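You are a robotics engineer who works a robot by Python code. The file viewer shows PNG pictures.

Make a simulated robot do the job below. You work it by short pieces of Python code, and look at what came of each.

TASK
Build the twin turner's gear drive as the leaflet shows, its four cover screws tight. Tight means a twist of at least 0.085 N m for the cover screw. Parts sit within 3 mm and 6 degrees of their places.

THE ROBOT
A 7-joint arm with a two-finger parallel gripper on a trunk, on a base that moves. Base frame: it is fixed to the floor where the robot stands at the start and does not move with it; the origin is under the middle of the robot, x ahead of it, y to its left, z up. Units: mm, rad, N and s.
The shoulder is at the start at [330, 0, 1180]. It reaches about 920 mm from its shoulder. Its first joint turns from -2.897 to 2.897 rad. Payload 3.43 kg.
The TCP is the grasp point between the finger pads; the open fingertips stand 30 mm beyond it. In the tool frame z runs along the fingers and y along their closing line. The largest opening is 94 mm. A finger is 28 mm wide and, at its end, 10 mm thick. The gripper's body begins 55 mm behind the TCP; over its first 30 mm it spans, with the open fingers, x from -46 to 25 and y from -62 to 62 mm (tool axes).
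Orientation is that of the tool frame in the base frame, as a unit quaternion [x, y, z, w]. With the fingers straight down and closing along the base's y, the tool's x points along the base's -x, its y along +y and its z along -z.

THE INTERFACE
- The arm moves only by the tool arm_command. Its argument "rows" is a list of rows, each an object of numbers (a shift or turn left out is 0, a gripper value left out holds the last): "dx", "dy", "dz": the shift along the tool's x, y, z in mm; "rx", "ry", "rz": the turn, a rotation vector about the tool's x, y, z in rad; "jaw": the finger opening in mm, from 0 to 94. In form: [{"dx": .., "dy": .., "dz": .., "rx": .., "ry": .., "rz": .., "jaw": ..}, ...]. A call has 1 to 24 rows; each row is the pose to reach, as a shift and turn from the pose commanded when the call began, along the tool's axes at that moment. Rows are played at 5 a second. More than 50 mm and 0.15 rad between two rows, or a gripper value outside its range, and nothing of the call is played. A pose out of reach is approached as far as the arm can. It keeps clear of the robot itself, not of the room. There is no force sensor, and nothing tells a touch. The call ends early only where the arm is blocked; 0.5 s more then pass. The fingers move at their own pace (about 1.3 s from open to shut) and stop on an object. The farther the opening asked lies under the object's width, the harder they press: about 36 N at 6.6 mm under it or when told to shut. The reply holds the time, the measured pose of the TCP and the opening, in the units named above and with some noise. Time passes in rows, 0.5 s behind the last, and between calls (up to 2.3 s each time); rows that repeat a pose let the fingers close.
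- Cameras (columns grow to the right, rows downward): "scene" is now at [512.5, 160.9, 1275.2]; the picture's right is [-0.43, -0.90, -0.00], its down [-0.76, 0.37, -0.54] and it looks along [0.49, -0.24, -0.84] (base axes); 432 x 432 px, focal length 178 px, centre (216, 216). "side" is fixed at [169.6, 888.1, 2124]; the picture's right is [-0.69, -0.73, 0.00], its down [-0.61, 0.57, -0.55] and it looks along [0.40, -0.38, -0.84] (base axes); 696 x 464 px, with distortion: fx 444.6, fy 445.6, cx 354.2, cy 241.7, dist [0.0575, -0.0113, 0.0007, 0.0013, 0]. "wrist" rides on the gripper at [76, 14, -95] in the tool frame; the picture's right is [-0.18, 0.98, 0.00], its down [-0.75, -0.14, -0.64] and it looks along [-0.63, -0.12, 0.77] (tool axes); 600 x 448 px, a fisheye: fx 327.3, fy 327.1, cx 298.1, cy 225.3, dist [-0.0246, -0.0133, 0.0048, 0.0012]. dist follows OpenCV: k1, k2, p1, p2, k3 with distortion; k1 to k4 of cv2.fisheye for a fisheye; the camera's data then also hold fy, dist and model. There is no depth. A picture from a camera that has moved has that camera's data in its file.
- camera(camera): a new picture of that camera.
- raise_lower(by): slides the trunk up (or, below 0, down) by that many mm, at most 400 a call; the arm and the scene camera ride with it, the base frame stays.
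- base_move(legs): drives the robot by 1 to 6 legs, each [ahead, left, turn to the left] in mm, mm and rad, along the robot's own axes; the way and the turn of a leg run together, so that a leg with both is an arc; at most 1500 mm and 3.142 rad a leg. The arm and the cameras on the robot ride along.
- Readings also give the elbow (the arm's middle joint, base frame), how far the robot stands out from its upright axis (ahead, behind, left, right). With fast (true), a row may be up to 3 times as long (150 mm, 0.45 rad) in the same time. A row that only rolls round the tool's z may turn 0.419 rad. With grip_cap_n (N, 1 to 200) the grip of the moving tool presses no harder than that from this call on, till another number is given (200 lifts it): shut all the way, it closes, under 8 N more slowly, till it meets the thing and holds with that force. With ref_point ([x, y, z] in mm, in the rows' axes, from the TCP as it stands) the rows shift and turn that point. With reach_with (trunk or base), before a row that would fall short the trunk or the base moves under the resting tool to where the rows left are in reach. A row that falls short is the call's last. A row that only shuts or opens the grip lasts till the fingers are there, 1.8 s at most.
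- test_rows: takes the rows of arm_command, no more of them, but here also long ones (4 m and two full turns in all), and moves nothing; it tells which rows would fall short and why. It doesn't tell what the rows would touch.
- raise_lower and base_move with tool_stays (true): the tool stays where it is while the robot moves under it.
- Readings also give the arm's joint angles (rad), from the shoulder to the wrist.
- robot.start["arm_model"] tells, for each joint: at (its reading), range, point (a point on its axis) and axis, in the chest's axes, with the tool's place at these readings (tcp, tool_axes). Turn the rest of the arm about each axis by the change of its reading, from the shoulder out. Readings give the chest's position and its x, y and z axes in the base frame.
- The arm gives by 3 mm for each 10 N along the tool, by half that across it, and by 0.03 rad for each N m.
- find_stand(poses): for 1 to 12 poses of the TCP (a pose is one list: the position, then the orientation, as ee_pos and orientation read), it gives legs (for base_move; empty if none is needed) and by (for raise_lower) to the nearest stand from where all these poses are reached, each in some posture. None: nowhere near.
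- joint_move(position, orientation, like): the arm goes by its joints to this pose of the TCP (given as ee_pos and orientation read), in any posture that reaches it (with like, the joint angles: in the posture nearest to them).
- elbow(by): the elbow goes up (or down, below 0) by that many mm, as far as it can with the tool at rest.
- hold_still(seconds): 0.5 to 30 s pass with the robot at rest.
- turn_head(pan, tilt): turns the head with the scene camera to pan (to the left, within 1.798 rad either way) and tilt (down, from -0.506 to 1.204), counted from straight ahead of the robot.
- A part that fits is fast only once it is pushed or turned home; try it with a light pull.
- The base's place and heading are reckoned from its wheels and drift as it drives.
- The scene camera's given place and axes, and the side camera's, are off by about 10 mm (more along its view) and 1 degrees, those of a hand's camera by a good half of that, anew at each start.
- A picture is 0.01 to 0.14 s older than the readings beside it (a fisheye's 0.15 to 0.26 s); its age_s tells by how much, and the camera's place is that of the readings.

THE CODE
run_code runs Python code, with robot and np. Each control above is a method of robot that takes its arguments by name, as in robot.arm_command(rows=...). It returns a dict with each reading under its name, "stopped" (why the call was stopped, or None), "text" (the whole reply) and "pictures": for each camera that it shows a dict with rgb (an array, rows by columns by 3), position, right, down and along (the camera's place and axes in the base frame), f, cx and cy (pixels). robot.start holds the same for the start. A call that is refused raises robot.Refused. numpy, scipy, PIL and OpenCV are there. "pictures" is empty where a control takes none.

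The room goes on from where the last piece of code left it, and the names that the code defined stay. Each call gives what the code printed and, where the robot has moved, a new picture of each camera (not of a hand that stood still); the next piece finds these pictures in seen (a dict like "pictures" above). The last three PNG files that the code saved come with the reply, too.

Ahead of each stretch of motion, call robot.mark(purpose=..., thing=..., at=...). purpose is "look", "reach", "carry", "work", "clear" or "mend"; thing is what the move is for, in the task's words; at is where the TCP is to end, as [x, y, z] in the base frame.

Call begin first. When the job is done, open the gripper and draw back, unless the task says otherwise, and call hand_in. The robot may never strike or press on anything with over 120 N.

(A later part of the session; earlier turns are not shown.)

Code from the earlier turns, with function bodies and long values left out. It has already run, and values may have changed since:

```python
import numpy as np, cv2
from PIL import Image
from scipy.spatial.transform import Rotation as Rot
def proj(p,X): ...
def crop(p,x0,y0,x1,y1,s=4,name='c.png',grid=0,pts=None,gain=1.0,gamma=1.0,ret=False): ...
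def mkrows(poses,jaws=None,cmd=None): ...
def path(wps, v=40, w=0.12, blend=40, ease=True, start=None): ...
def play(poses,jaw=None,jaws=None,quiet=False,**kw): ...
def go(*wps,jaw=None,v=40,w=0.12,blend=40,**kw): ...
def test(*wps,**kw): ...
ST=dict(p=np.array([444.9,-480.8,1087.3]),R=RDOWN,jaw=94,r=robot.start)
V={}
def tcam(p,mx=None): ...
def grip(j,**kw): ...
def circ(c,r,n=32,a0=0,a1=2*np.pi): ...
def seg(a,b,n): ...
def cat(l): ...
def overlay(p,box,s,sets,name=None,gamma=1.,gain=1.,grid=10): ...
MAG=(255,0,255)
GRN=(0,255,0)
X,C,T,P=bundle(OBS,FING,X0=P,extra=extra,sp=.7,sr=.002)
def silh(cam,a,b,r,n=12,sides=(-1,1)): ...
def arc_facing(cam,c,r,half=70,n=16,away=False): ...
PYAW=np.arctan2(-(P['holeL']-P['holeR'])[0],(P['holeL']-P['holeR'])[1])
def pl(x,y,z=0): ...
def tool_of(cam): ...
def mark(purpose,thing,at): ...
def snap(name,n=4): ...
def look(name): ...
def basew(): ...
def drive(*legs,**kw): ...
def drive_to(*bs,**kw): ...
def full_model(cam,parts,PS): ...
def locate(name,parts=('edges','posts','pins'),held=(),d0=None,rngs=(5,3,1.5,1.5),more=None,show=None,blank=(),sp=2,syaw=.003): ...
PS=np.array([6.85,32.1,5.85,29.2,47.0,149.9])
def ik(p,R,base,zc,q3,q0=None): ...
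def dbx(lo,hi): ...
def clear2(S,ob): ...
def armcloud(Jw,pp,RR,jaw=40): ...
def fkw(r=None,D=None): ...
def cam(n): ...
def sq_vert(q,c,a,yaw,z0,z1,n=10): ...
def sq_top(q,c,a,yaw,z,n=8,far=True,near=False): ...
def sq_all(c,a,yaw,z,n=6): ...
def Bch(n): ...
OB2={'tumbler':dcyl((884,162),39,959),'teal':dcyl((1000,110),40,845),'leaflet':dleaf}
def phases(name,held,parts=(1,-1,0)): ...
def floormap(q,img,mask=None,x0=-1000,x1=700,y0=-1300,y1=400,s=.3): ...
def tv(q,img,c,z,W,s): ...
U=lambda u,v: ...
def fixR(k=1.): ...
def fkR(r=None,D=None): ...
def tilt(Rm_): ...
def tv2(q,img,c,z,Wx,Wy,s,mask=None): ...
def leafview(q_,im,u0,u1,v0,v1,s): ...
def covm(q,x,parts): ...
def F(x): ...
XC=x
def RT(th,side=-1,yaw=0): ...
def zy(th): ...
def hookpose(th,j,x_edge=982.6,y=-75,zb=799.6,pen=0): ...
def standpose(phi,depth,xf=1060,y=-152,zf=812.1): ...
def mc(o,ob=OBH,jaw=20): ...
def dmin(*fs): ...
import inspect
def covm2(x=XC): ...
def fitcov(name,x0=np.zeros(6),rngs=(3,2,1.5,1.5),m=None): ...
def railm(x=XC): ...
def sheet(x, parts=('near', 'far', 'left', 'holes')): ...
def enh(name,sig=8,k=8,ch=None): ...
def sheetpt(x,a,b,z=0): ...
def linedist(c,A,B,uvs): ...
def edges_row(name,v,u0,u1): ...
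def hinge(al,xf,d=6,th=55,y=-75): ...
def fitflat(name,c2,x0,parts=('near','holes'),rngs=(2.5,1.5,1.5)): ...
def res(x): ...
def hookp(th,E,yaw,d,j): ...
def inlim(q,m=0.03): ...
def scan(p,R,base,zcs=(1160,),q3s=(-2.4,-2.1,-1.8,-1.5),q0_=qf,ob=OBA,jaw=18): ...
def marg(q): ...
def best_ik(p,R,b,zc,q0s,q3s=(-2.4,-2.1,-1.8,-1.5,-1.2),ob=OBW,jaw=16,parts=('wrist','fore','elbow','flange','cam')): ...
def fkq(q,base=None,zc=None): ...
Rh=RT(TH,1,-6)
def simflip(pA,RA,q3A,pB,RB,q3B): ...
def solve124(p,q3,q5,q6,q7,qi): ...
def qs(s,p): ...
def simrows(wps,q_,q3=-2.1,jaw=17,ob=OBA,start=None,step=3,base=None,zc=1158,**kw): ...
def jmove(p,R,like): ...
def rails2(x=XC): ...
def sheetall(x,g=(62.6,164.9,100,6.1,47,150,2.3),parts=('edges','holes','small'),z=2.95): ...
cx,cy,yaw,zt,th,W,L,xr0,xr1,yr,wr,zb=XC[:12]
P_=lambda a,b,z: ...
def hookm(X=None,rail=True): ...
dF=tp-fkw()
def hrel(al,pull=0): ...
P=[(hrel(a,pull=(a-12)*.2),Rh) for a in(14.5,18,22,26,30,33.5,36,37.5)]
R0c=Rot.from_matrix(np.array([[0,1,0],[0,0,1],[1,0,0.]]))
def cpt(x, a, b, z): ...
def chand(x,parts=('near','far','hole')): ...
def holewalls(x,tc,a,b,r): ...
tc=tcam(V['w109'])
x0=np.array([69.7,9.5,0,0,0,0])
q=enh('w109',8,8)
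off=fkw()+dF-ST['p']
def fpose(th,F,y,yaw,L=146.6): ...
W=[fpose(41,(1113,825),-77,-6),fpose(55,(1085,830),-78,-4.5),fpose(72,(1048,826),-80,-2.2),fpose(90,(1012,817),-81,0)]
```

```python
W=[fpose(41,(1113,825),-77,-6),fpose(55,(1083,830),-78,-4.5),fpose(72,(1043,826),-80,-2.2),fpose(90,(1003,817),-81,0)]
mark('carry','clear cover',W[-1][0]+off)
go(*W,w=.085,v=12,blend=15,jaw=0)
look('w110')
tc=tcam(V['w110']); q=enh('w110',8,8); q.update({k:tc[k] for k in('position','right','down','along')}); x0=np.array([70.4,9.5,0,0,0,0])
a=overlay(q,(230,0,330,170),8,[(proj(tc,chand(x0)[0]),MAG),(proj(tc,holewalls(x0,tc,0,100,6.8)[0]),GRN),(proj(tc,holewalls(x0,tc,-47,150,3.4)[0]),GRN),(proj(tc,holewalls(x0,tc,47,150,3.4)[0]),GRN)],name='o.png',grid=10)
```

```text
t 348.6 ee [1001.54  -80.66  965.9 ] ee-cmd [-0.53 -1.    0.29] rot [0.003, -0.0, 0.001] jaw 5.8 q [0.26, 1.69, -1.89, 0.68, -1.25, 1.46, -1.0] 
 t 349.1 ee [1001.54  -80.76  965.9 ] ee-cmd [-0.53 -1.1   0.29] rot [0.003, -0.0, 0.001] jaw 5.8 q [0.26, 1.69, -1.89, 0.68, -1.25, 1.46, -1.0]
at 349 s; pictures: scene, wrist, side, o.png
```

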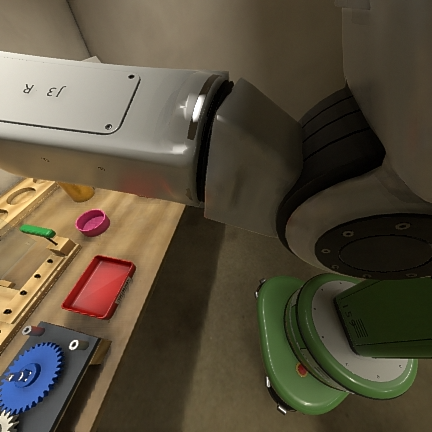

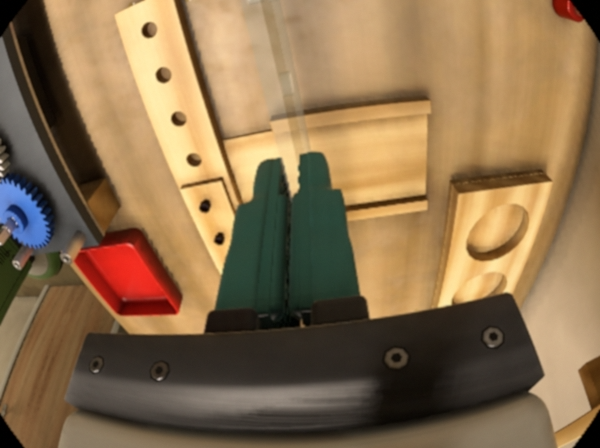

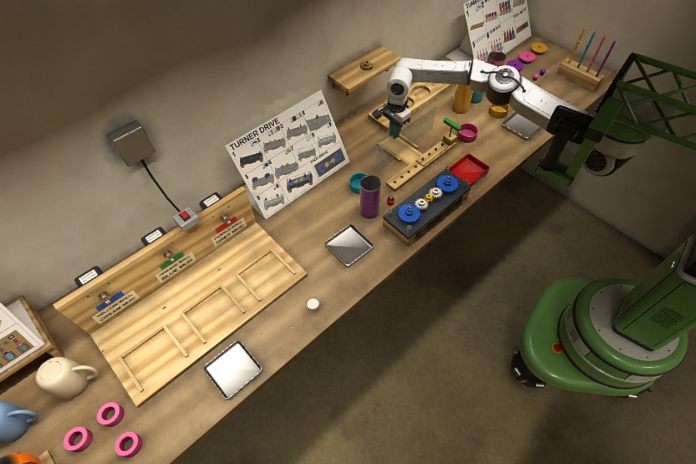

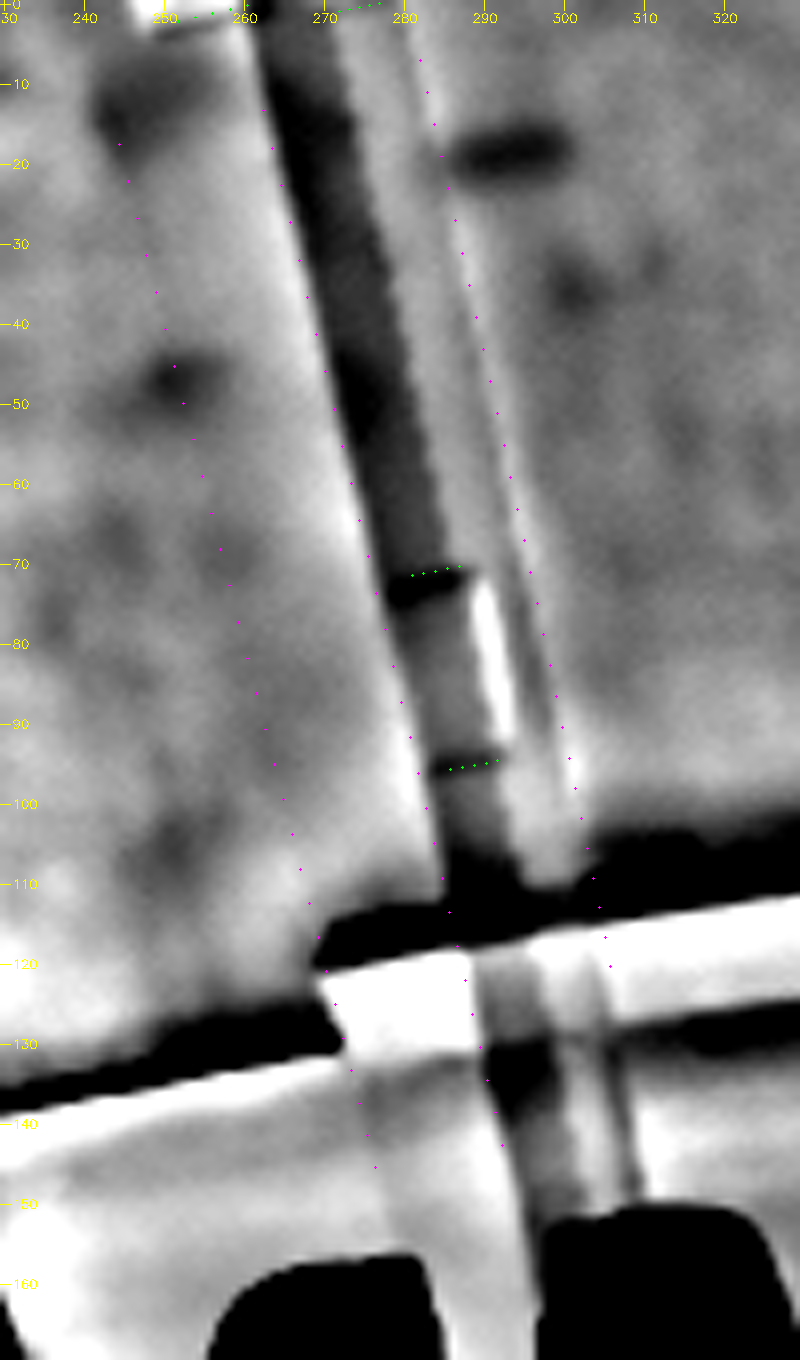

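```python
def rails3():
    zr=zt-XC[4]; out=[]
    out+=[seg(P_(xr0+40,yr+wr,zr),P_(xr1-3,yr+wr,zr),24),seg(P_(xr0+40,yr-wr,zr),P_(xr1-3,yr-wr,zr),24)]
    out+=[seg(P_(xr0+60,-yr+wr,zr),P_(xr1-3,-yr+wr,zr),20),seg(P_(xr0+60,-yr-wr,zr),P_(xr1-3,-yr-wr,zr),20)]
    out+=[seg(P_(xr1,s*yr-wr*.7,zr),P_(xr1,s*yr+wr*.7,zr),6) for s in(-1,1)]+[seg(P_(xr0,yr-wr*.7,zr),P_(xr0,yr+wr*.7,zr),6)]
    return cat(out)
zt=XC[3]
c=cam('w110')
x,info,c2=fitcov('w110',np.array([0,1.,-1.,0,0,0]),m=rails3(),rngs=(2.5,2,1.5,1.5)); print(np.round(x,4).tolist(),{k:info[k] for k in ('n','med','sd')})
tp,tR=tool_of(c2); print('true',tp,'true-cmd',tp-ST['p'],'fk',fkw(),'rot',np.round((Rot.from_matrix(tR)*ST['R'].inv()).as_rotvec(),4).tolist(),np.round((fkR()*ST['R'].inv()).as_rotvec(),4).tolist())
a=overlay(c2,(240,80,450,240),6,[(proj(c2,rails3()[0]),MAG)],name='o.png',grid=20)
```

```text
[-0.1049, -0.1284, 0.5395, 0.0032, -0.0016, 0.0002] {'n': [106], 'med': [0.13], 'sd': array([0.84, 0.37, 0.49, 0.  , 0.  , 0.  ])}
true [1003.93  -80.55  965.83] true-cmd [ 1.86 -0.88  0.22] fk [1002.7   -80.83  965.47] rot [0.0054, -0.0046, 0.0032] [0.001, -0.0019, 0.0015]
at 349 s; pictures: o.png
```

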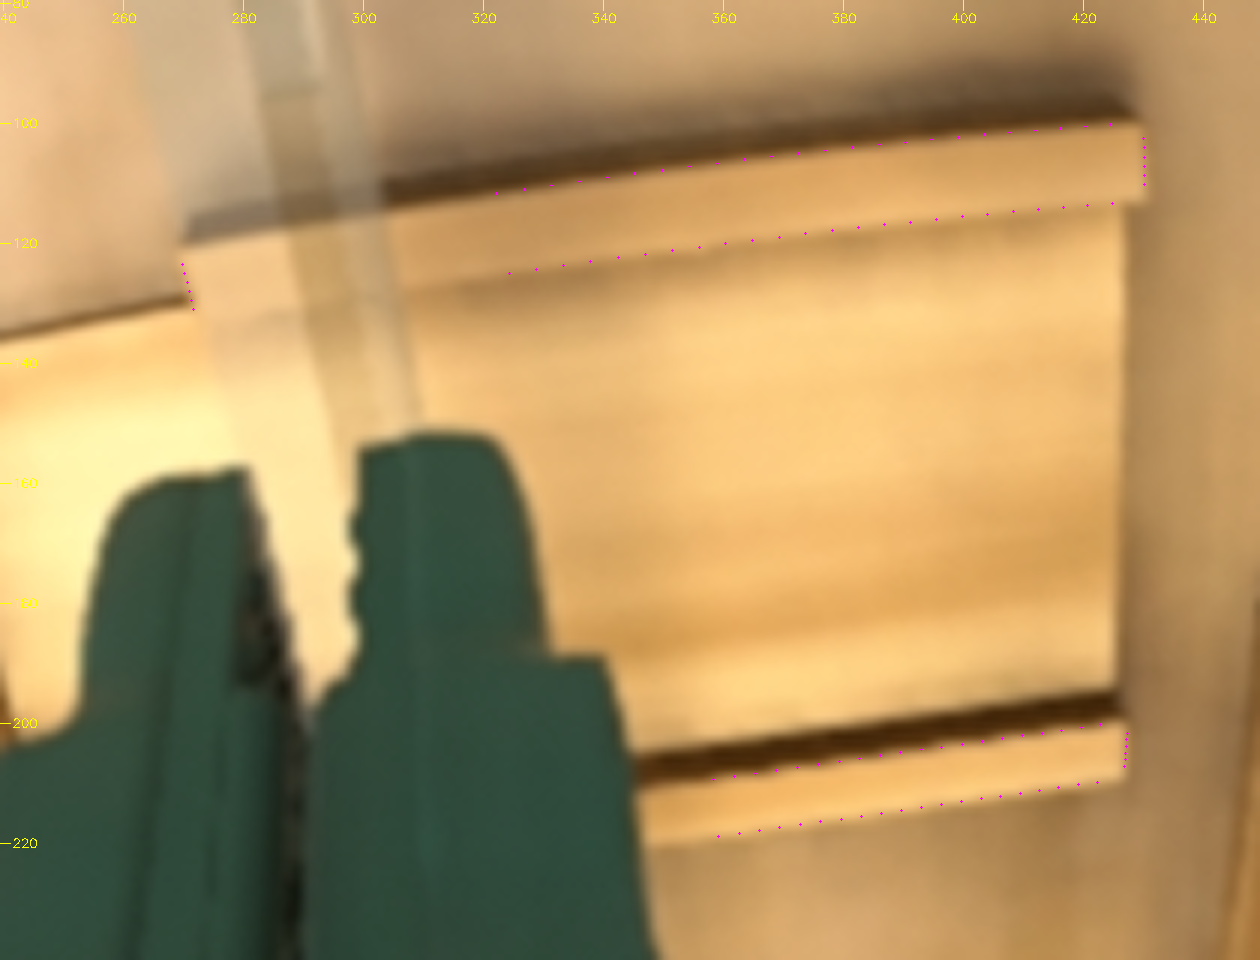

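```python
f0=fkw(); p0=ST['p'].copy(); Rv=ST['R']
play([(p0+[0,0,-4],Rv),(p0+[0,0,-7],Rv),(p0+[0,0,-8.5],Rv)],jaw=0)
print('lag',fkw()-f0+[0,0,8.5])
look('w111')
x,info,c2=fitcov('w111',x,m=rails3(),rngs=(2.5,2,1.5,1.5)); print(np.round(x,4).tolist(),{k:info[k] for k in ('n','med','sd')})
tp,tR=tool_of(c2); print('true',tp,'true-cmd',tp-ST['p'],'fk',fkw(),'edge z',tp[2]-146.6)
```

```text
t 349.8 ee [1003.4   -79.56  959.2 ] ee-cmd [1.33 0.11 2.09] rot [-0.004, -0.001, 0.001] jaw 5.8 q [0.26, 1.68, -1.9, 0.67, -1.25, 1.46, -1.0] 
lag [0.31 0.79 2.9 ]
 t 350.3 ee [1003.2   -79.65  959.2 ] ee-cmd [1.13 0.02 2.09] rot [-0.004, -0.001, 0.001] jaw 5.8 q [0.26, 1.68, -1.9, 0.67, -1.25, 1.46, -1.0] 
[0.021, -0.5594, 2.0662, 0.0043, -0.0013, -0.002] {'n': [106], 'med': [0.13], 'sd': array([0.8 , 0.34, 0.48, 0.  , 0.  , 0.  ])}
true [1004.16  -80.21  960.37] true-cmd [ 2.09 -0.55  3.26] fk [1002.65  -80.56  959.31] edge z 813.7675129301564
at 350 s; pictures: scene, wrist, side
```

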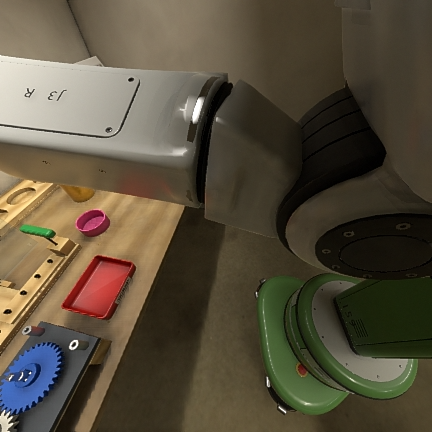

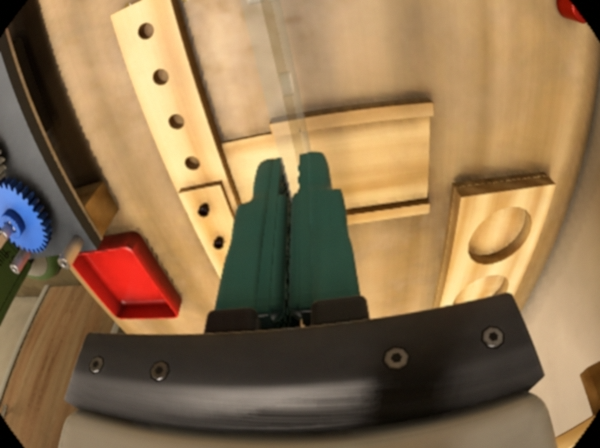

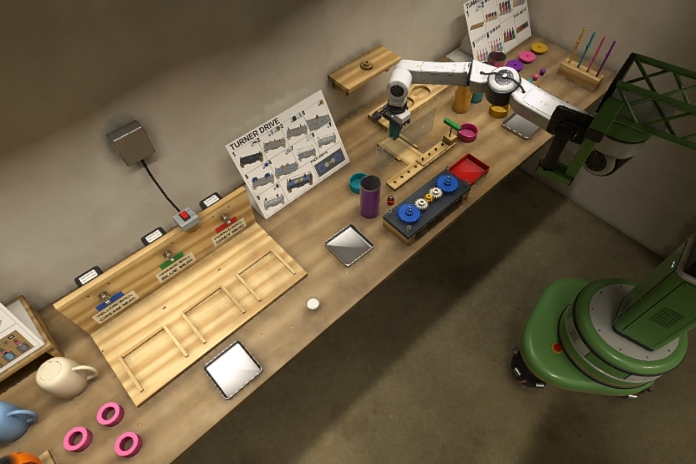

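```python
p0=ST['p'].copy(); p1=np.array([p0[0],p0[1]+14.5,947.5])
mark('reach','clear cover',p1+[2,-.6,.5])
play([(p0,Rv)]+[(p0+(p1-p0)*s,Rv) for s in(.25,.65,1)],jaw=11)
look('w112')
x,info,c2=fitcov('w112',np.array([0,-.3,1,.003,-.001,0]),m=rails3(),rngs=(2.5,2,1.5,1.5)); print(np.round(x,4).tolist(),{k:info[k] for k in ('n','med','sd')})
tp,tR=tool_of(c2); print('true',tp,'true-cmd',tp-ST['p'],'fk',fkw(),'depth',937.3-(tp[2]-30.9))
tc=tcam(V['w112']); q=enh('w112',8,8); q.update({k:tc[k] for k in('position','right','down','along')}); x0=np.array([85,20,0,0,0,0])
a=overlay(q,(230,0,330,170),8,[(proj(tc,chand(x0)[0]),MAG),(proj(tc,holewalls(x0,tc,0,100,6.8)[0]),GRN),(proj(tc,holewalls(x0,tc,-47,150,3.4)[0]),GRN),(proj(tc,holewalls(x0,tc,47,150,3.4)[0]),GRN)],name='o.png',grid=10)
```

```text
t 351.9 ee [1002.    -65.47  947.7 ] ee-cmd [-0.07 -0.3   0.2 ] rot [-0.004, -0.001, 0.001] jaw 10.6 q [0.22, 1.66, -1.9, 0.63, -1.25, 1.45, -1.0] 
 t 352.5 ee [1001.9   -65.46  947.9 ] ee-cmd [-0.17 -0.3   0.4 ] rot [-0.004, -0.001, 0.001] jaw 10.6 q [0.22, 1.66, -1.9, 0.63, -1.25, 1.45, -1.0] 
[0.1557, 0.2926, 0.4653, 0.0043, -0.0025, -0.0018] {'n': [98], 'med': [0.14], 'sd': array([0.79, 0.3 , 0.53, 0.  , 0.  , 0.  ])}
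true [1003.39  -65.1   948.37] true-cmd [1.32 0.07 0.87] fk [1001.88  -65.31  947.22] depth 19.825545742401232
at 352 s; pictures: scene, wrist, side, o.png
```

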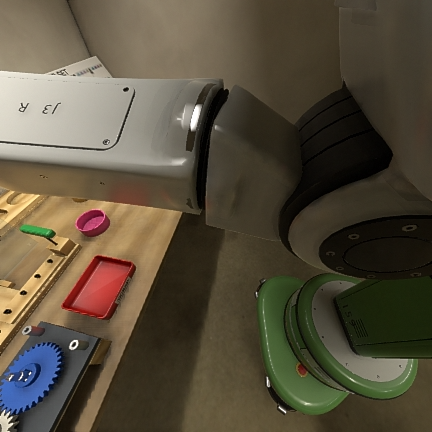

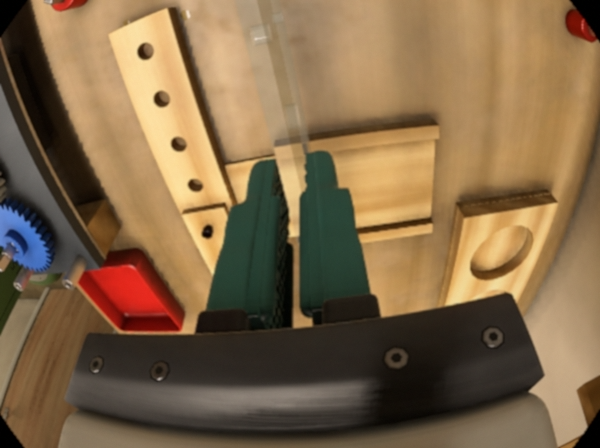

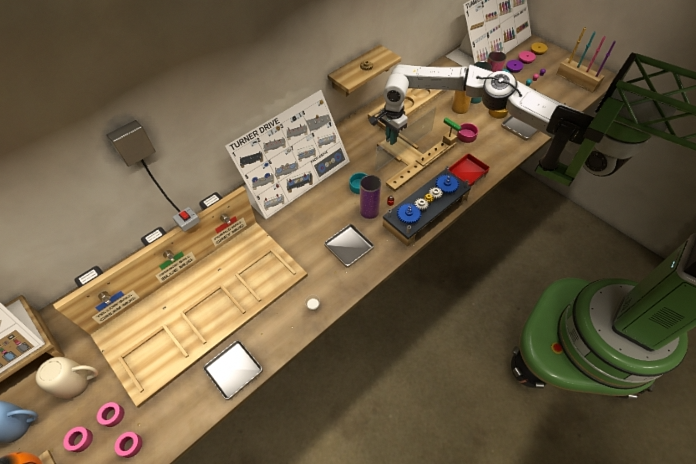

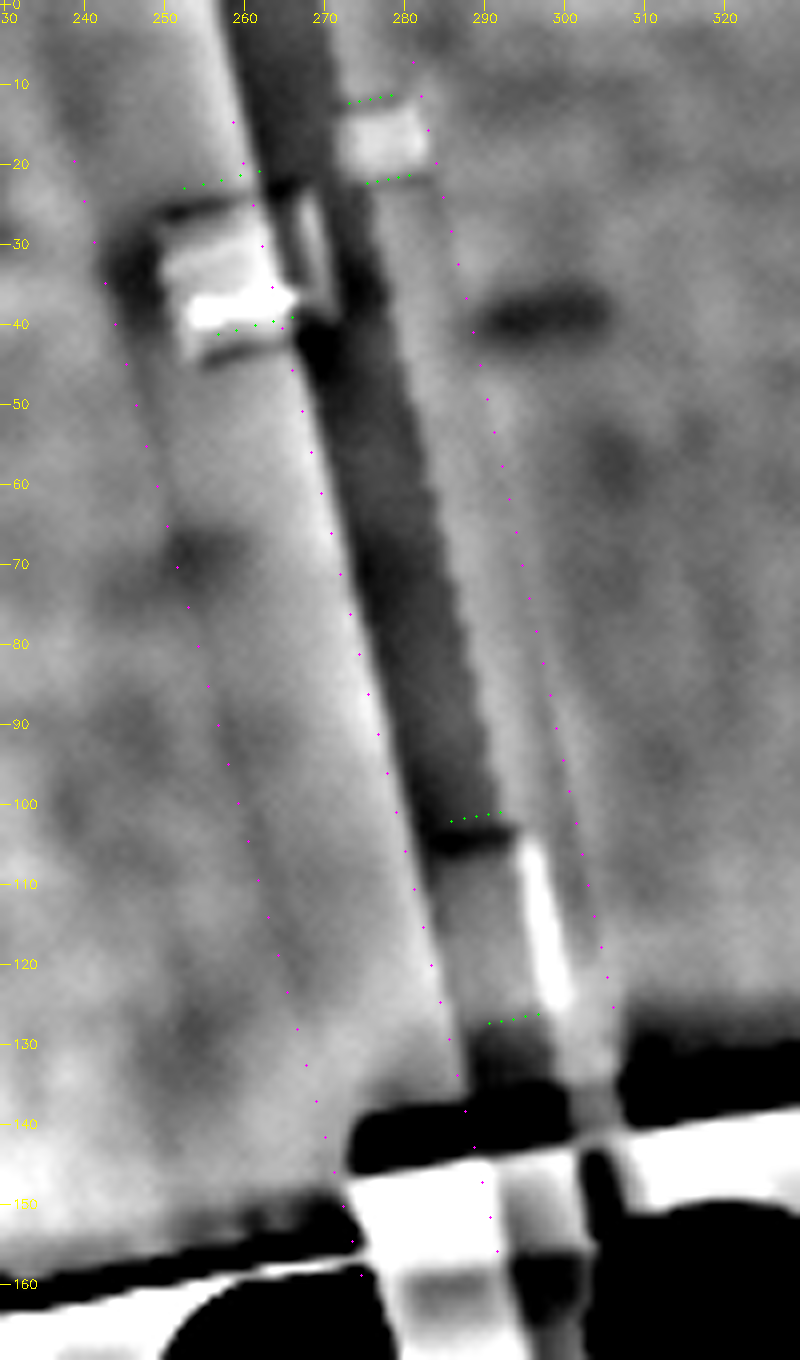

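```python
grip(0)
look('w113')
x,info,c2=fitcov('w113',x,m=rails3(),rngs=(2.5,2,1.5,1.5)); print(np.round(x,4).tolist(),{k:info[k] for k in ('n','med','sd')})
tp,tR=tool_of(c2); print('true',tp,'true-cmd',tp-ST['p'],'fk',fkw(),'depth',937.3-(tp[2]-30.9),'rot cam',np.round((Rot.from_matrix(tR)*ST['R'].inv()).as_rotvec(),4).tolist(),'rot fk',np.round((fkR()*ST['R'].inv()).as_rotvec(),4).tolist())
snap('w113b',n=10)
tc=tcam(V['w113b']); q=enh('w113b',8,6); q.update({k:tc[k] for k in('position','right','down','along')}); x0=np.array([86,19.8,0,0,0,0])
a=overlay(q,(235,0,315,140),10,[(proj(tc,chand(x0)[0]),MAG),(proj(tc,holewalls(x0,tc,0,100,6.8)[0]),GRN),(proj(tc,holewalls(x0,tc,-47,150,3.4)[0]),GRN),(proj(tc,holewalls(x0,tc,47,150,3.4)[0]),GRN)],name='o.png',grid=10)
```

```text
t 353.2 ee [1002.1   -65.47  947.4 ] ee-cmd [ 0.03 -0.31 -0.1 ] rot [-0.004, -0.001, 0.001] jaw 5.7 q [0.22, 1.66, -1.9, 0.63, -1.25, 1.45, -1.0] 
 t 353.8 ee [1002.1   -65.47  947.4 ] ee-cmd [ 0.03 -0.31 -0.1 ] rot [-0.004, -0.001, 0.001] jaw 5.7 q [0.22, 1.66, -1.9, 0.63, -1.25, 1.45, -1.0] 
[0.6888, 0.4908, 0.1492, 0.0032, -0.0011, -0.0025] {'n': [100], 'med': [0.12], 'sd': array([0.79, 0.32, 0.62, 0.  , 0.  , 0.  ])}
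true [1003.98  -64.95  947.71] true-cmd [1.91 0.22 0.21] fk [1002.49  -64.96  947.62] depth 20.486505766551772 rot cam [0.0013, -0.0023, 0.0014] rot fk [-0.0015, -0.0031, 0.0023]
at 354 s; pictures: scene, wrist, side, o.png
```

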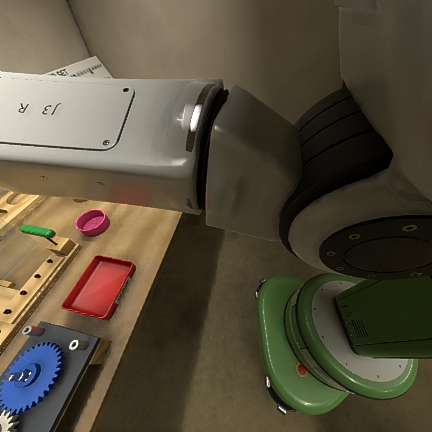

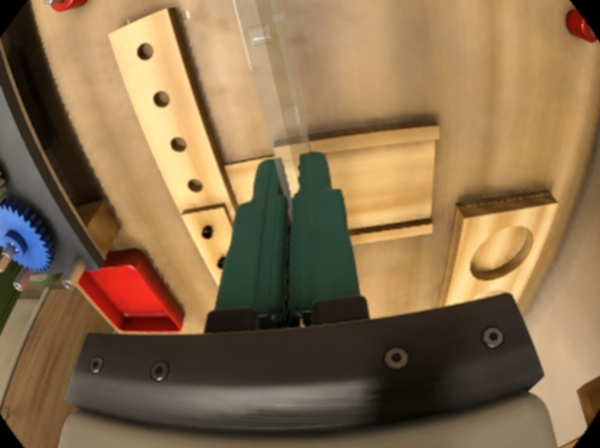

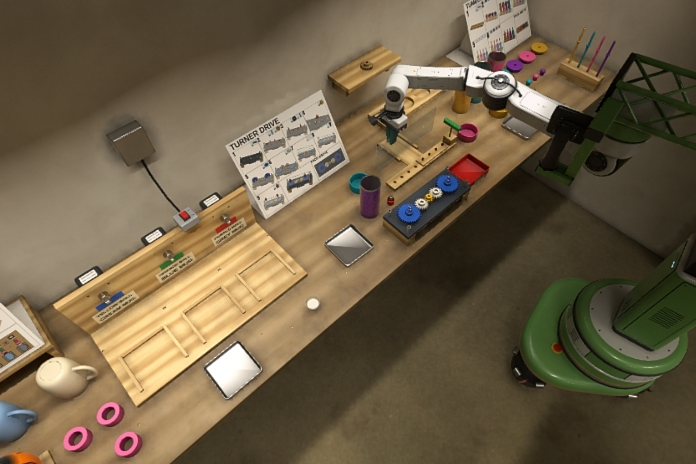

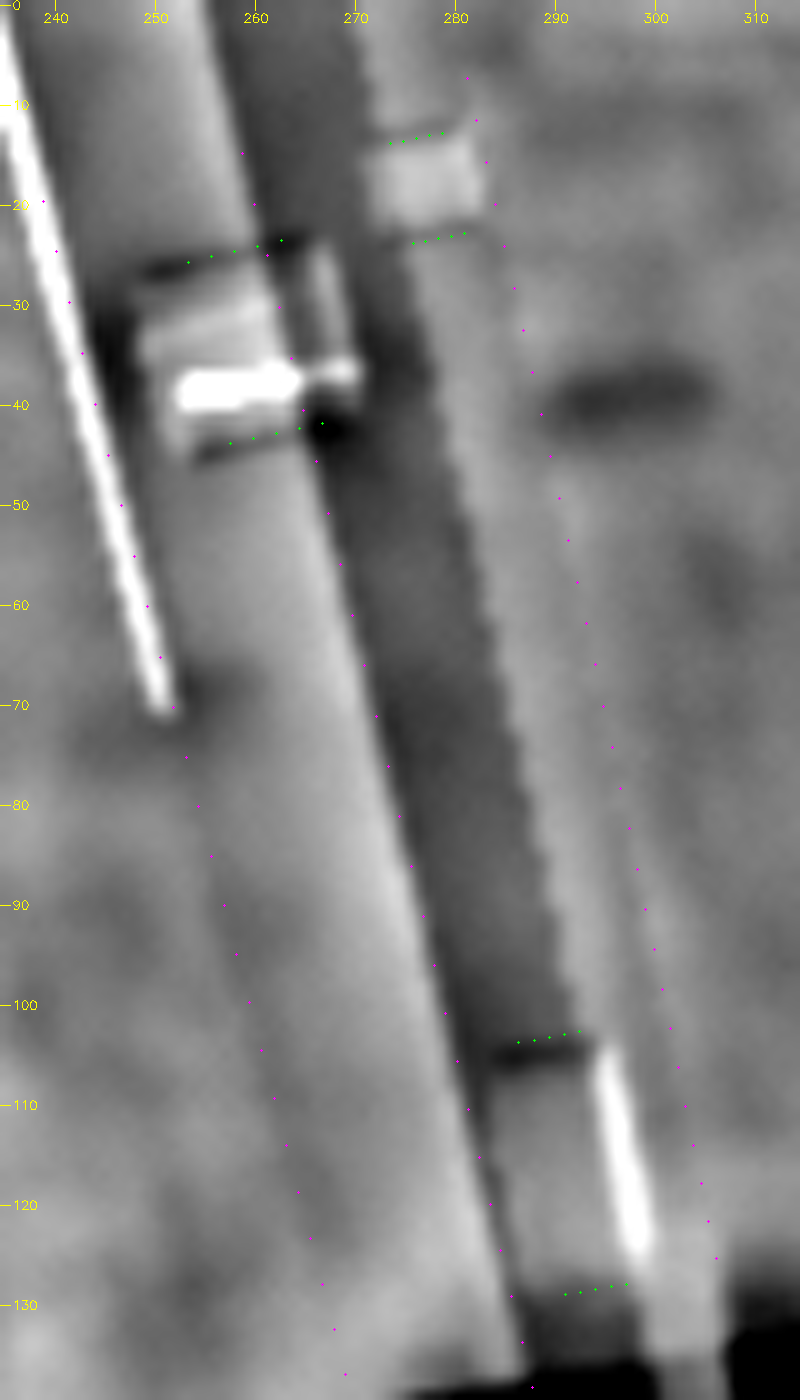

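```python
XH=np.array([86.1,20.3,0,0,0,0.]); RotCam113=tR.copy()
Rp=RT(0,1,np.degrees(PYAW)); pT=pl(-73.2,86.1,35.5); print(pT); out=[]
for b in [(x_,y_,.19) for x_ in(-60,-110,-160,-210) for y_ in(-470,-420,-354,-300)]:
    for zc in(1000,1060,1120):
        best=None
        for q3 in(-2.4,-2.25,-2.1,-1.95):
            o=ik(pT+[0,0,15],Rp,b,zc,q3,np.array([-0.2,1.8,q3,1.5,-2.6,1.6,0.6]))
            if o[1]<.5 and o[0][5]>0 and (best is None or marg(o[0])>best[0]): best=(round(marg(o[0]),2),b,zc,np.round(o[0],2).tolist(),np.round(o[2][3][0]).tolist())
        if best: out.append(best)
out.sort(reverse=True)
for o in out[:22]: print(o)
```

```text
[667.06  99.45 897.2 ]
(0.3, (-210, -470, 0.19), 1000, [-0.42, 1.86, -2.25, 1.08, -2.56, 1.48, 0.41], [395.0, -176.0, 1082.0])
(0.27, (-110, -470, 0.19), 1060, [-0.49, 1.81, -2.25, 1.29, -2.56, 1.73, 0.56], [481.0, -154.0, 1124.0])
(0.26, (-160, -470, 0.19), 1060, [-0.45, 1.78, -2.25, 1.17, -2.6, 1.62, 0.51], [441.0, -163.0, 1113.0])
(0.26, (-160, -470, 0.19), 1000, [-0.44, 1.9, -2.25, 1.22, -2.52, 1.6, 0.46], [437.0, -173.0, 1098.0])
(0.25, (-160, -420, 0.19), 1060, [-0.34, 1.83, -2.25, 1.39, -2.62, 1.68, 0.59], [463.0, -147.0, 1133.0])
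(0.24, (-210, -420, 0.19), 1000, [-0.3, 1.93, -2.25, 1.3, -2.57, 1.53, 0.5], [414.0, -164.0, 1107.0])
(0.23, (-110, -470, 0.19), 1000, [-0.41, 1.87, -2.1, 1.36, -2.61, 1.78, 0.43], [493.0, -177.0, 1091.0])
(0.22, (-110, -470, 0.19), 1120, [-0.51, 1.67, -2.25, 1.21, -2.64, 1.74, 0.59], [480.0, -146.0, 1134.0])
(0.22, (-160, -354, 0.19), 1060, [-0.2, 1.89, -2.25, 1.63, -2.64, 1.75, 0.67], [485.0, -126.0, 1154.0])
(0.22, (-160, -420, 0.19), 1000, [-0.26, 1.9, -2.1, 1.45, -2.64, 1.71, 0.46], [472.0, -173.0, 1100.0])
(0.22, (-210, -470, 0.19), 1060, [-0.44, 1.74, -2.25, 1.02, -2.64, 1.48, 0.46], [397.0, -167.0, 1098.0])
(0.21, (-110, -420, 0.19), 1060, [-0.39, 1.86, -2.25, 1.49, -2.56, 1.8, 0.64], [502.0, -135.0, 1142.0])
(0.21, (-160, -354, 0.19), 1000, [-0.12, 1.96, -2.1, 1.69, -2.64, 1.76, 0.54], [489.0, -155.0, 1123.0])
(0.2, (-60, -470, 0.19), 1000, [-0.53, 1.96, -2.25, 1.42, -2.42, 1.81, 0.56], [509.0, -153.0, 1120.0])
(0.2, (-210, -420, 0.19), 1060, [-0.31, 1.8, -2.25, 1.26, -2.66, 1.56, 0.54], [421.0, -155.0, 1121.0])
(0.19, (-110, -420, 0.19), 1120, [-0.4, 1.71, -2.25, 1.42, -2.66, 1.82, 0.66], [506.0, -128.0, 1150.0])
(0.19, (-160, -300, 0.19), 1060, [-0.09, 1.93, -2.25, 1.8, -2.67, 1.79, 0.73], [498.0, -111.0, 1167.0])
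(0.18, (-110, -420, 0.19), 1000, [-0.3, 1.92, -2.1, 1.56, -2.59, 1.83, 0.51], [512.0, -161.0, 1110.0])
(0.18, (-160, -470, 0.19), 1120, [-0.48, 1.65, -2.25, 1.08, -2.68, 1.61, 0.55], [438.0, -154.0, 1125.0])
(0.17, (-60, -420, 0.19), 1060, [-0.53, 1.94, -2.4, 1.55, -2.37, 1.82, 0.78], [514.0, -103.0, 1168.0])
(0.17, (-60, -470, 0.19), 1120, [-0.63, 1.75, -2.4, 1.27, -2.45, 1.78, 0.72], [497.0, -119.0, 1158.0])
(0.17, (-60, -470, 0.19), 1060, [-0.62, 1.89, -2.4, 1.35, -2.37, 1.76, 0.68], [495.0, -129.0, 1149.0])
at 354 s; pictures: none, as the robot has not moved
```

```python
BP=np.array([-150,-430,0.19]); B0=basew(); dB=np.r_[B0[:2]-BP[:2],0]
P1=pT+dB+[0,0,98+42]; print(P1)
cloud=np.array([cpt(XH,a,b,0) for a in np.linspace(-62.6,62.6,7) for b in np.linspace(-165,165,23)])
OBC=dict(OB2); OBC['shelf']=dbx((1195,-340,1000),(1320,-40,1100))
W=[(ST['p']+[0,0,28],Rv),(np.array([985,-45,1010]),RT(68,1,0)),(np.array([935,40,1040]),RT(35,1,0)),(P1,Rp)]
P=path(W,w=.1,v=25,blend=40); q_=np.array(ST['r']['joint angles']); print(len(P))
for i,(p,R) in enumerate(P):
    q3=-1.9-.35*i/len(P); o=ik(p,R,B0,1158,q3,q_); q_=o[0]; S=armcloud(*o[2:],6); S['cover']=R.apply(cloud)+p; c_=clear2(S,OBC); k=sorted(c_,key=lambda k:c_[k][0])[:2]
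    if i%2==0 or i==len(P)-1: print(i,np.round(p),np.round(q_,2).tolist(),'%.1f'%o[1],[(a,c_[a]) for a in k])
print(robot.test_rows(rows=mkrows(P[:24]))['text'])
```

```text
[ 862.39  176.18 1037.2 ]
20
0 [1002.  -65.  962.] [0.22, 1.68, -1.9, 0.63, -1.24, 1.47, -1.0] 0.0 [('bench', (26, 'cover')), ('key', (44, 'cover'))]
2 [996. -58. 988.] [0.29, 1.79, -1.93, 0.87, -1.26, 1.34, -0.85] 0.0 [('key', (46, 'cover')), ('teal', (51, 'cover'))]
4 [ 987.  -47. 1004.] [0.34, 1.89, -1.97, 1.1, -1.37, 1.17, -0.65] 0.0 [('teal', (53, 'cover')), ('key', (53, 'cover'))]
6 [ 973.  -25. 1017.] [0.32, 1.98, -2.0, 1.28, -1.53, 1.06, -0.39] 0.0 [('teal', (62, 'cover')), ('key', (62, 'cover'))]
8 [ 956.    3. 1027.] [0.25, 2.04, -2.04, 1.41, -1.76, 1.04, -0.1] 0.0 [('teal', (80, 'cover')), ('key', (82, 'cover'))]
10 [ 940.   32. 1035.] [0.16, 2.08, -2.07, 1.51, -1.99, 1.11, 0.17] 0.0 [('tumbler', (80, 'cover')), ('teal', (107, 'cover'))]
12 [ 919.   70. 1039.] [0.03, 2.06, -2.11, 1.56, -2.19, 1.27, 0.37] 0.0 [('tumbler', (71, 'cover')), ('teal', (132, 'cover'))]
14 [ 896.  112. 1039.] [-0.12, 2.0, -2.14, 1.54, -2.36, 1.46, 0.49] 0.0 [('tumbler', (52, 'body')), ('shL', (107, 'body'))]
16 [ 874.  154. 1038.] [-0.27, 1.91, -2.18, 1.46, -2.52, 1.63, 0.53] 0.0 [('tumbler', (47, 'body')), ('shL', (81, 'body'))]
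18 [ 863.  176. 1037.] [-0.34, 1.88, -2.22, 1.4, -2.59, 1.7, 0.55] 0.0 [('tumbler', (48, 'body')), ('shL', (71, 'body'))]
19 [ 862.  176. 1037.] [-0.36, 1.88, -2.23, 1.4, -2.58, 1.69, 0.56] 0.0 [('tumbler', (48, 'body')), ('shL', (71, 'body'))]
every row is in reach
at 354 s; pictures: scene, wrist, side
```

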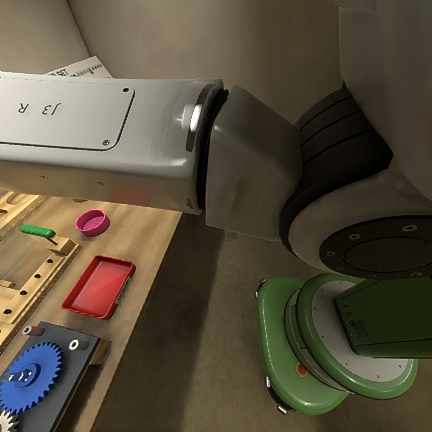

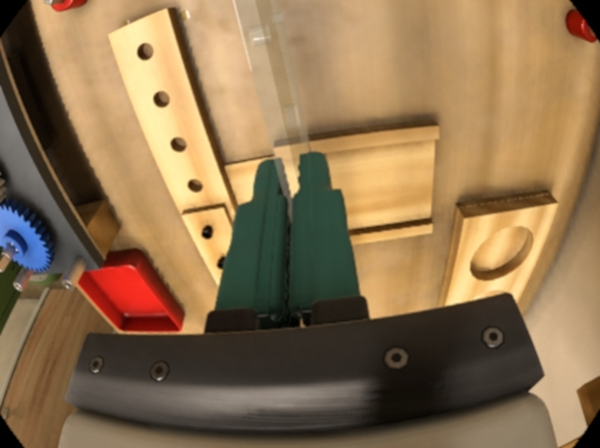

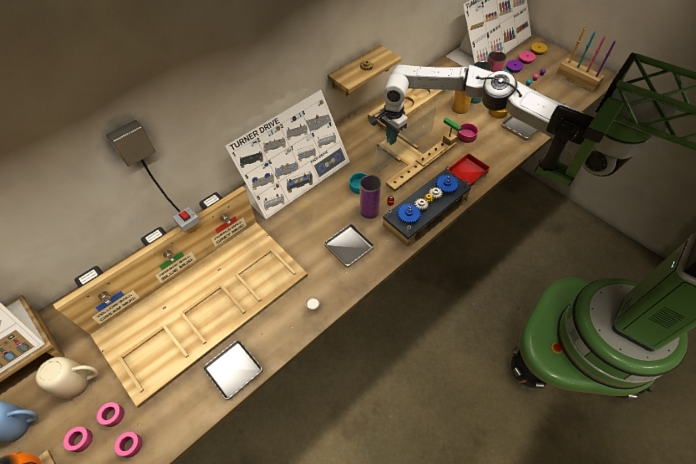

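```python
mark('carry','clear cover',pT)
play(P,jaw=0)
look('w114')
print(ST['r']['chest position'], fkw(), (fkR()*Rp.inv()).as_rotvec().tolist())
tc=tcam(V['w114']); q=enh('w114',8,6); q.update({k:tc[k] for k in('position','right','down','along')}); x0=XH
a=overlay(q,(225,0,315,150),9,[(proj(tc,chand(x0)[0]),MAG),(proj(tc,holewalls(x0,tc,0,100,6.8)[0]),GRN),(proj(tc,holewalls(x0,tc,-47,150,3.4)[0]),GRN),(proj(tc,holewalls(x0,tc,47,150,3.4)[0]),GRN)],name='o.png',grid=10)
```

```text
t 358.1 ee [ 862.79  176.37 1036.3 ] ee-cmd [ 0.4   0.19 -0.9 ] rot [0.001, 0.001, 0.002] jaw 5.7 q [-0.32, 1.85, -2.16, 1.41, -2.64, 1.72, 0.52] 
 t 358.6 ee [ 863.27  175.95 1035.9 ] ee-cmd [ 0.88 -0.23 -1.3 ] rot [0.001, 0.003, 0.002] jaw 5.7 q [-0.32, 1.85, -2.16, 1.41, -2.64, 1.72, 0.51] 
[385.1, -278.5, 1157.7] [ 862.82  176.24 1036.57] [0.001574740982848133, 0.002074709348629153, 0.002354171394617579]
at 359 s; pictures: scene, wrist, side, o.png
```

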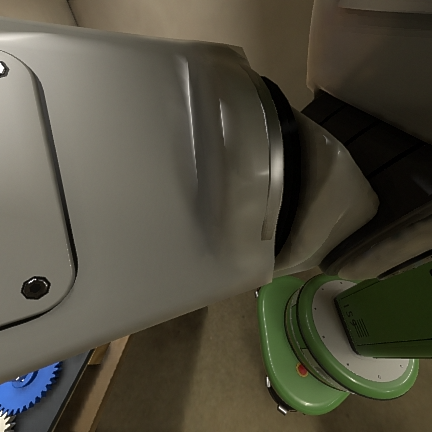

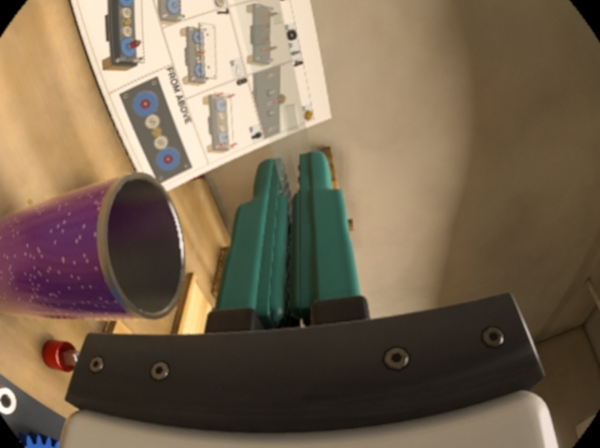

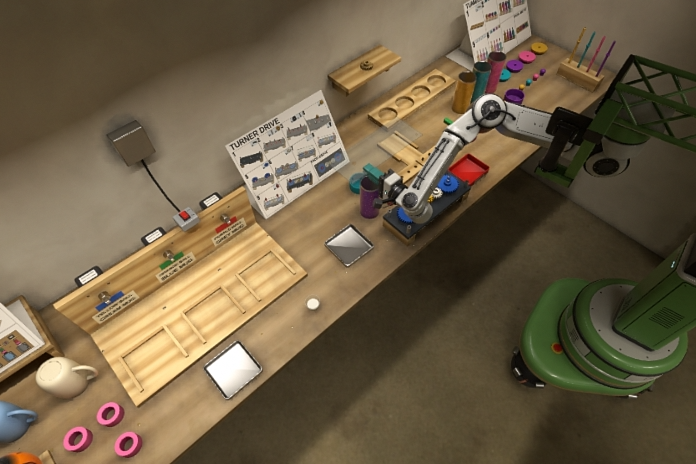

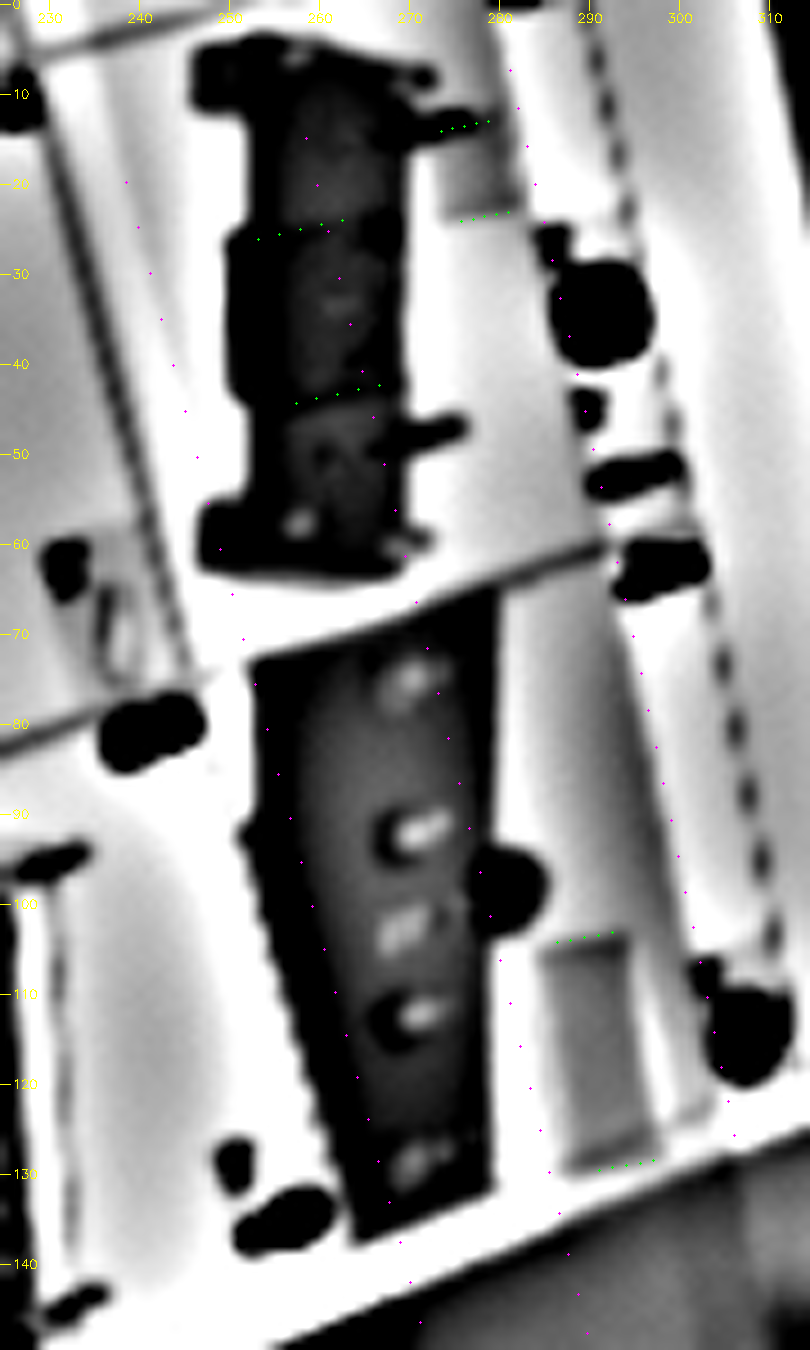

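```python
snap('w114b',n=10)
im=Image.fromarray(V['w114b']['rgb'][0:200,70:340]).resize((270*6,200*6),Image.BICUBIC).rotate(75,expand=True,resample=Image.BICUBIC); im.thumbnail((1400,1400)); im.save('o.png')
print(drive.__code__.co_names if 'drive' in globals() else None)
```

```text
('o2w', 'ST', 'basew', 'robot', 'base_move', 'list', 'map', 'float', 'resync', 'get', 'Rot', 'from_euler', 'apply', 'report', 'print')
at 359 s; pictures: o.png
```

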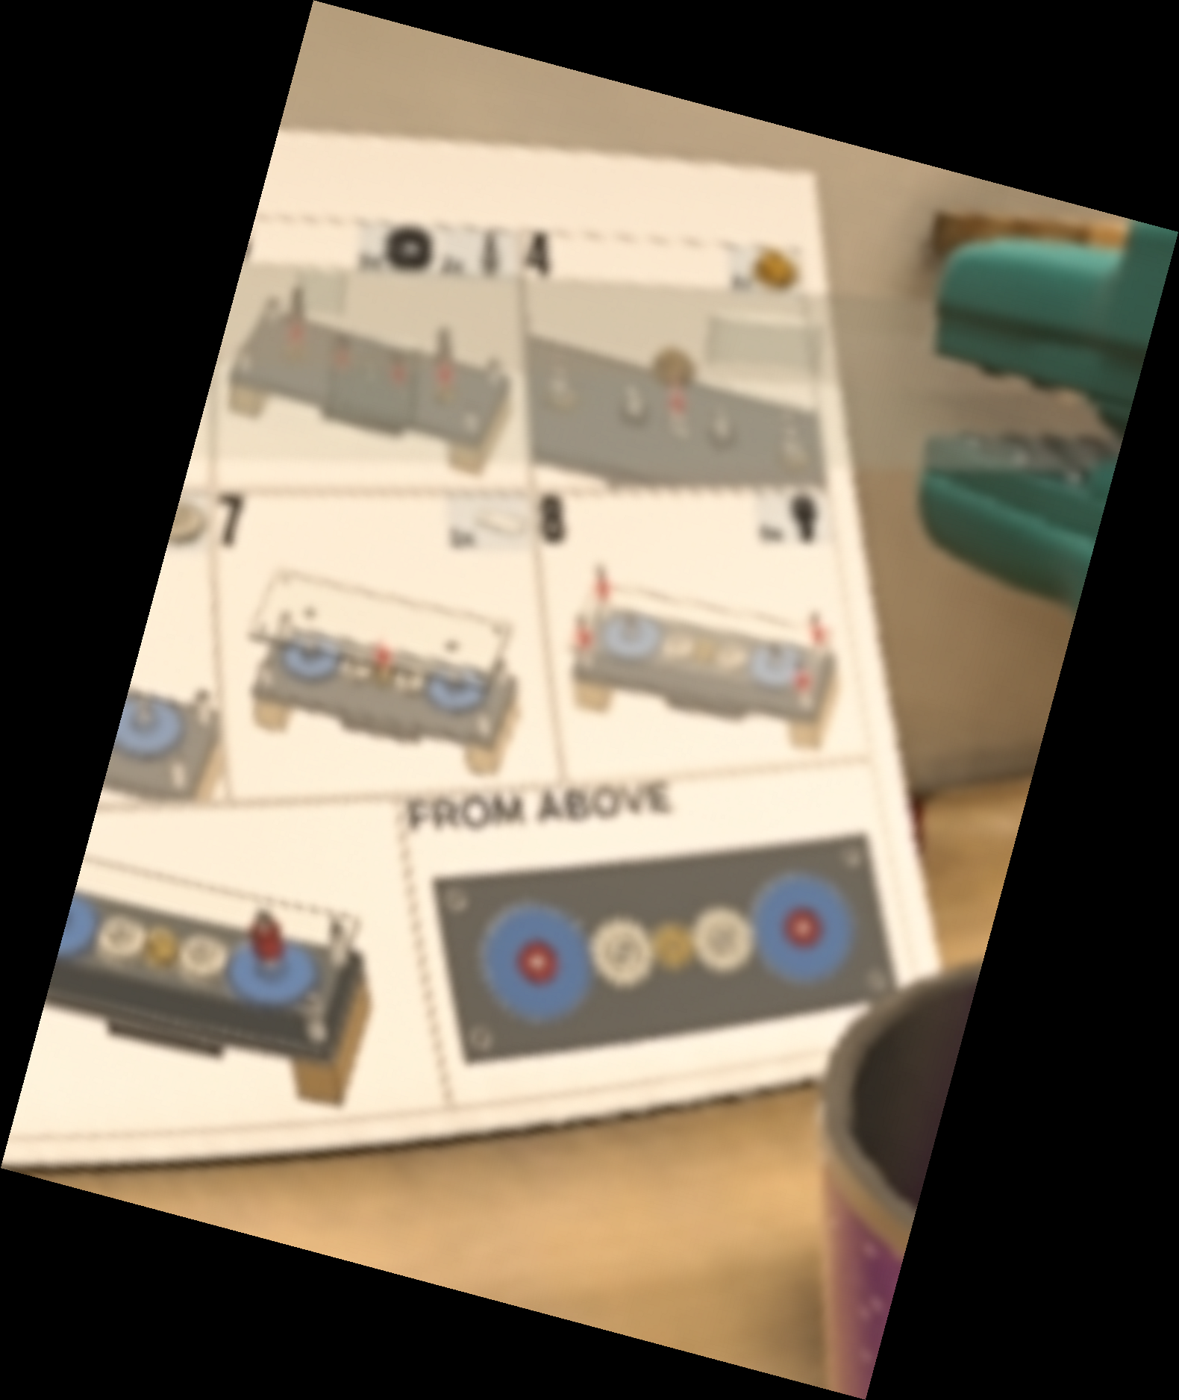

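```python
mark('carry','clear cover',pT)
drive_to(BP)
look('w115')
print(basew(),ST['p'],fkw())
```

```text
t 360.4 ee [ 664.59   93.05 1036.6 ] ee-cmd [ 0.42 -1.06 -0.6 ] rot [0.0, 0.002, -0.001] jaw 5.7 q [-0.32, 1.85, -2.16, 1.41, -2.64, 1.72, 0.51] 
   base [-155.61 -432.19    0.19]
 t 360.9 ee [ 664.69   93.15 1036.3 ] ee-cmd [ 0.53 -0.96 -0.9 ] rot [0.0, 0.002, -0.001] jaw 5.7 q [-0.32, 1.85, -2.16, 1.41, -2.64, 1.72, 0.51] 
[-155.41 -432.07    0.19] [ 664.17   94.11 1037.2 ] [ 665.06   94.32 1037.09]
at 361 s; pictures: scene, wrist, side
```

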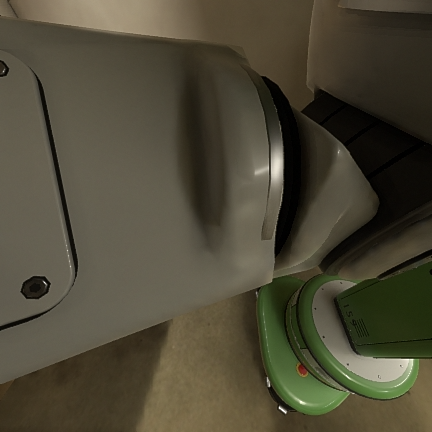

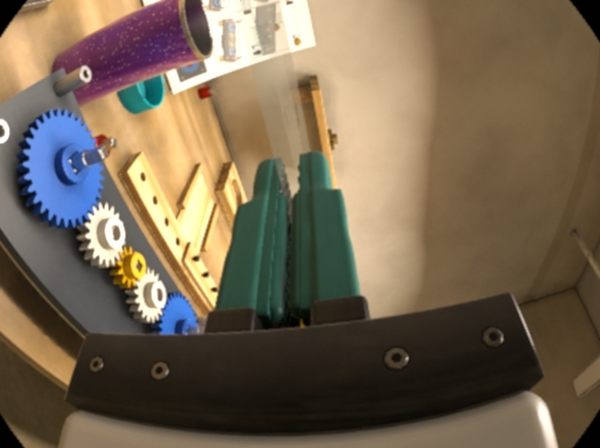

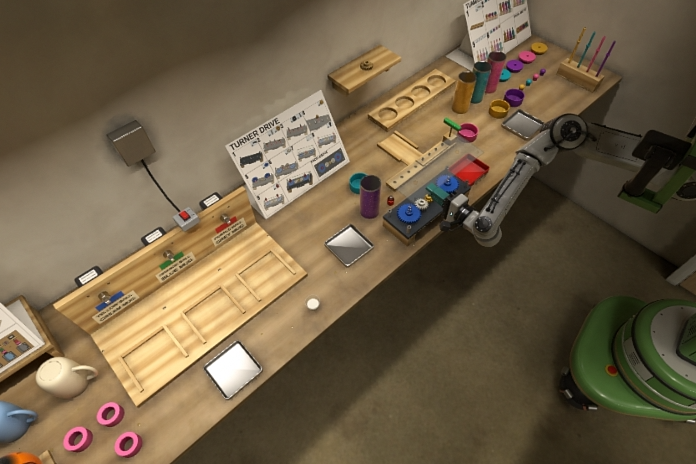

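```python
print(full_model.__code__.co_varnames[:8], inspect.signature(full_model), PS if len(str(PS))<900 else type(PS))
c=cam('w115')
m=full_model(c,PS,('edges','posts')) if len(inspect.signature(full_model).parameters)==3 else None
x=locate('w115',('edges','posts'),sp=10,syaw=.02,rngs=(8,5,3,1.5,1.5),show='o.png')
```

```text
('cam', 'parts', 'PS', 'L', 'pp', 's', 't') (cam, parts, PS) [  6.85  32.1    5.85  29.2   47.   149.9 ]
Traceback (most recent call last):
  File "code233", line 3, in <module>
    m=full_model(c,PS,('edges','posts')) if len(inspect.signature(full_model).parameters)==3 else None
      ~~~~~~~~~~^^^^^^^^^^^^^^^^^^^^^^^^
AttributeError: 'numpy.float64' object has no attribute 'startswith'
at 361 s; pictures: none, as the robot has not moved
```

```python
x=locate('w115',('edges','posts'),sp=10,syaw=.02,rngs=(8,5,3,1.5,1.5))
c2=C['w115']; m=full_model(c2,('edges','posts'),PS)
a=overlay(c2,(0,40,220,345),4,[(proj(c2,m[0]),MAG),(proj(c2,[pl(.3,100,57),pl(.3,-100,57)]),GRN)],name='o.png',grid=20)
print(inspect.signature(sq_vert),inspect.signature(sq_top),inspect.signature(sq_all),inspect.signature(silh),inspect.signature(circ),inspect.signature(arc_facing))
```

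```text
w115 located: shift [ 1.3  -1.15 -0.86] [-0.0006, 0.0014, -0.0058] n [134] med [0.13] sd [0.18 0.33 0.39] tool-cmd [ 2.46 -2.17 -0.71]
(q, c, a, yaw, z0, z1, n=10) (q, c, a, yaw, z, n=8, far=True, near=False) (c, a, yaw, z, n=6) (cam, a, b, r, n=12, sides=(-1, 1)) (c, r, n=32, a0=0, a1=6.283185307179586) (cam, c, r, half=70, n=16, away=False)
at 361 s; pictures: o.png
```

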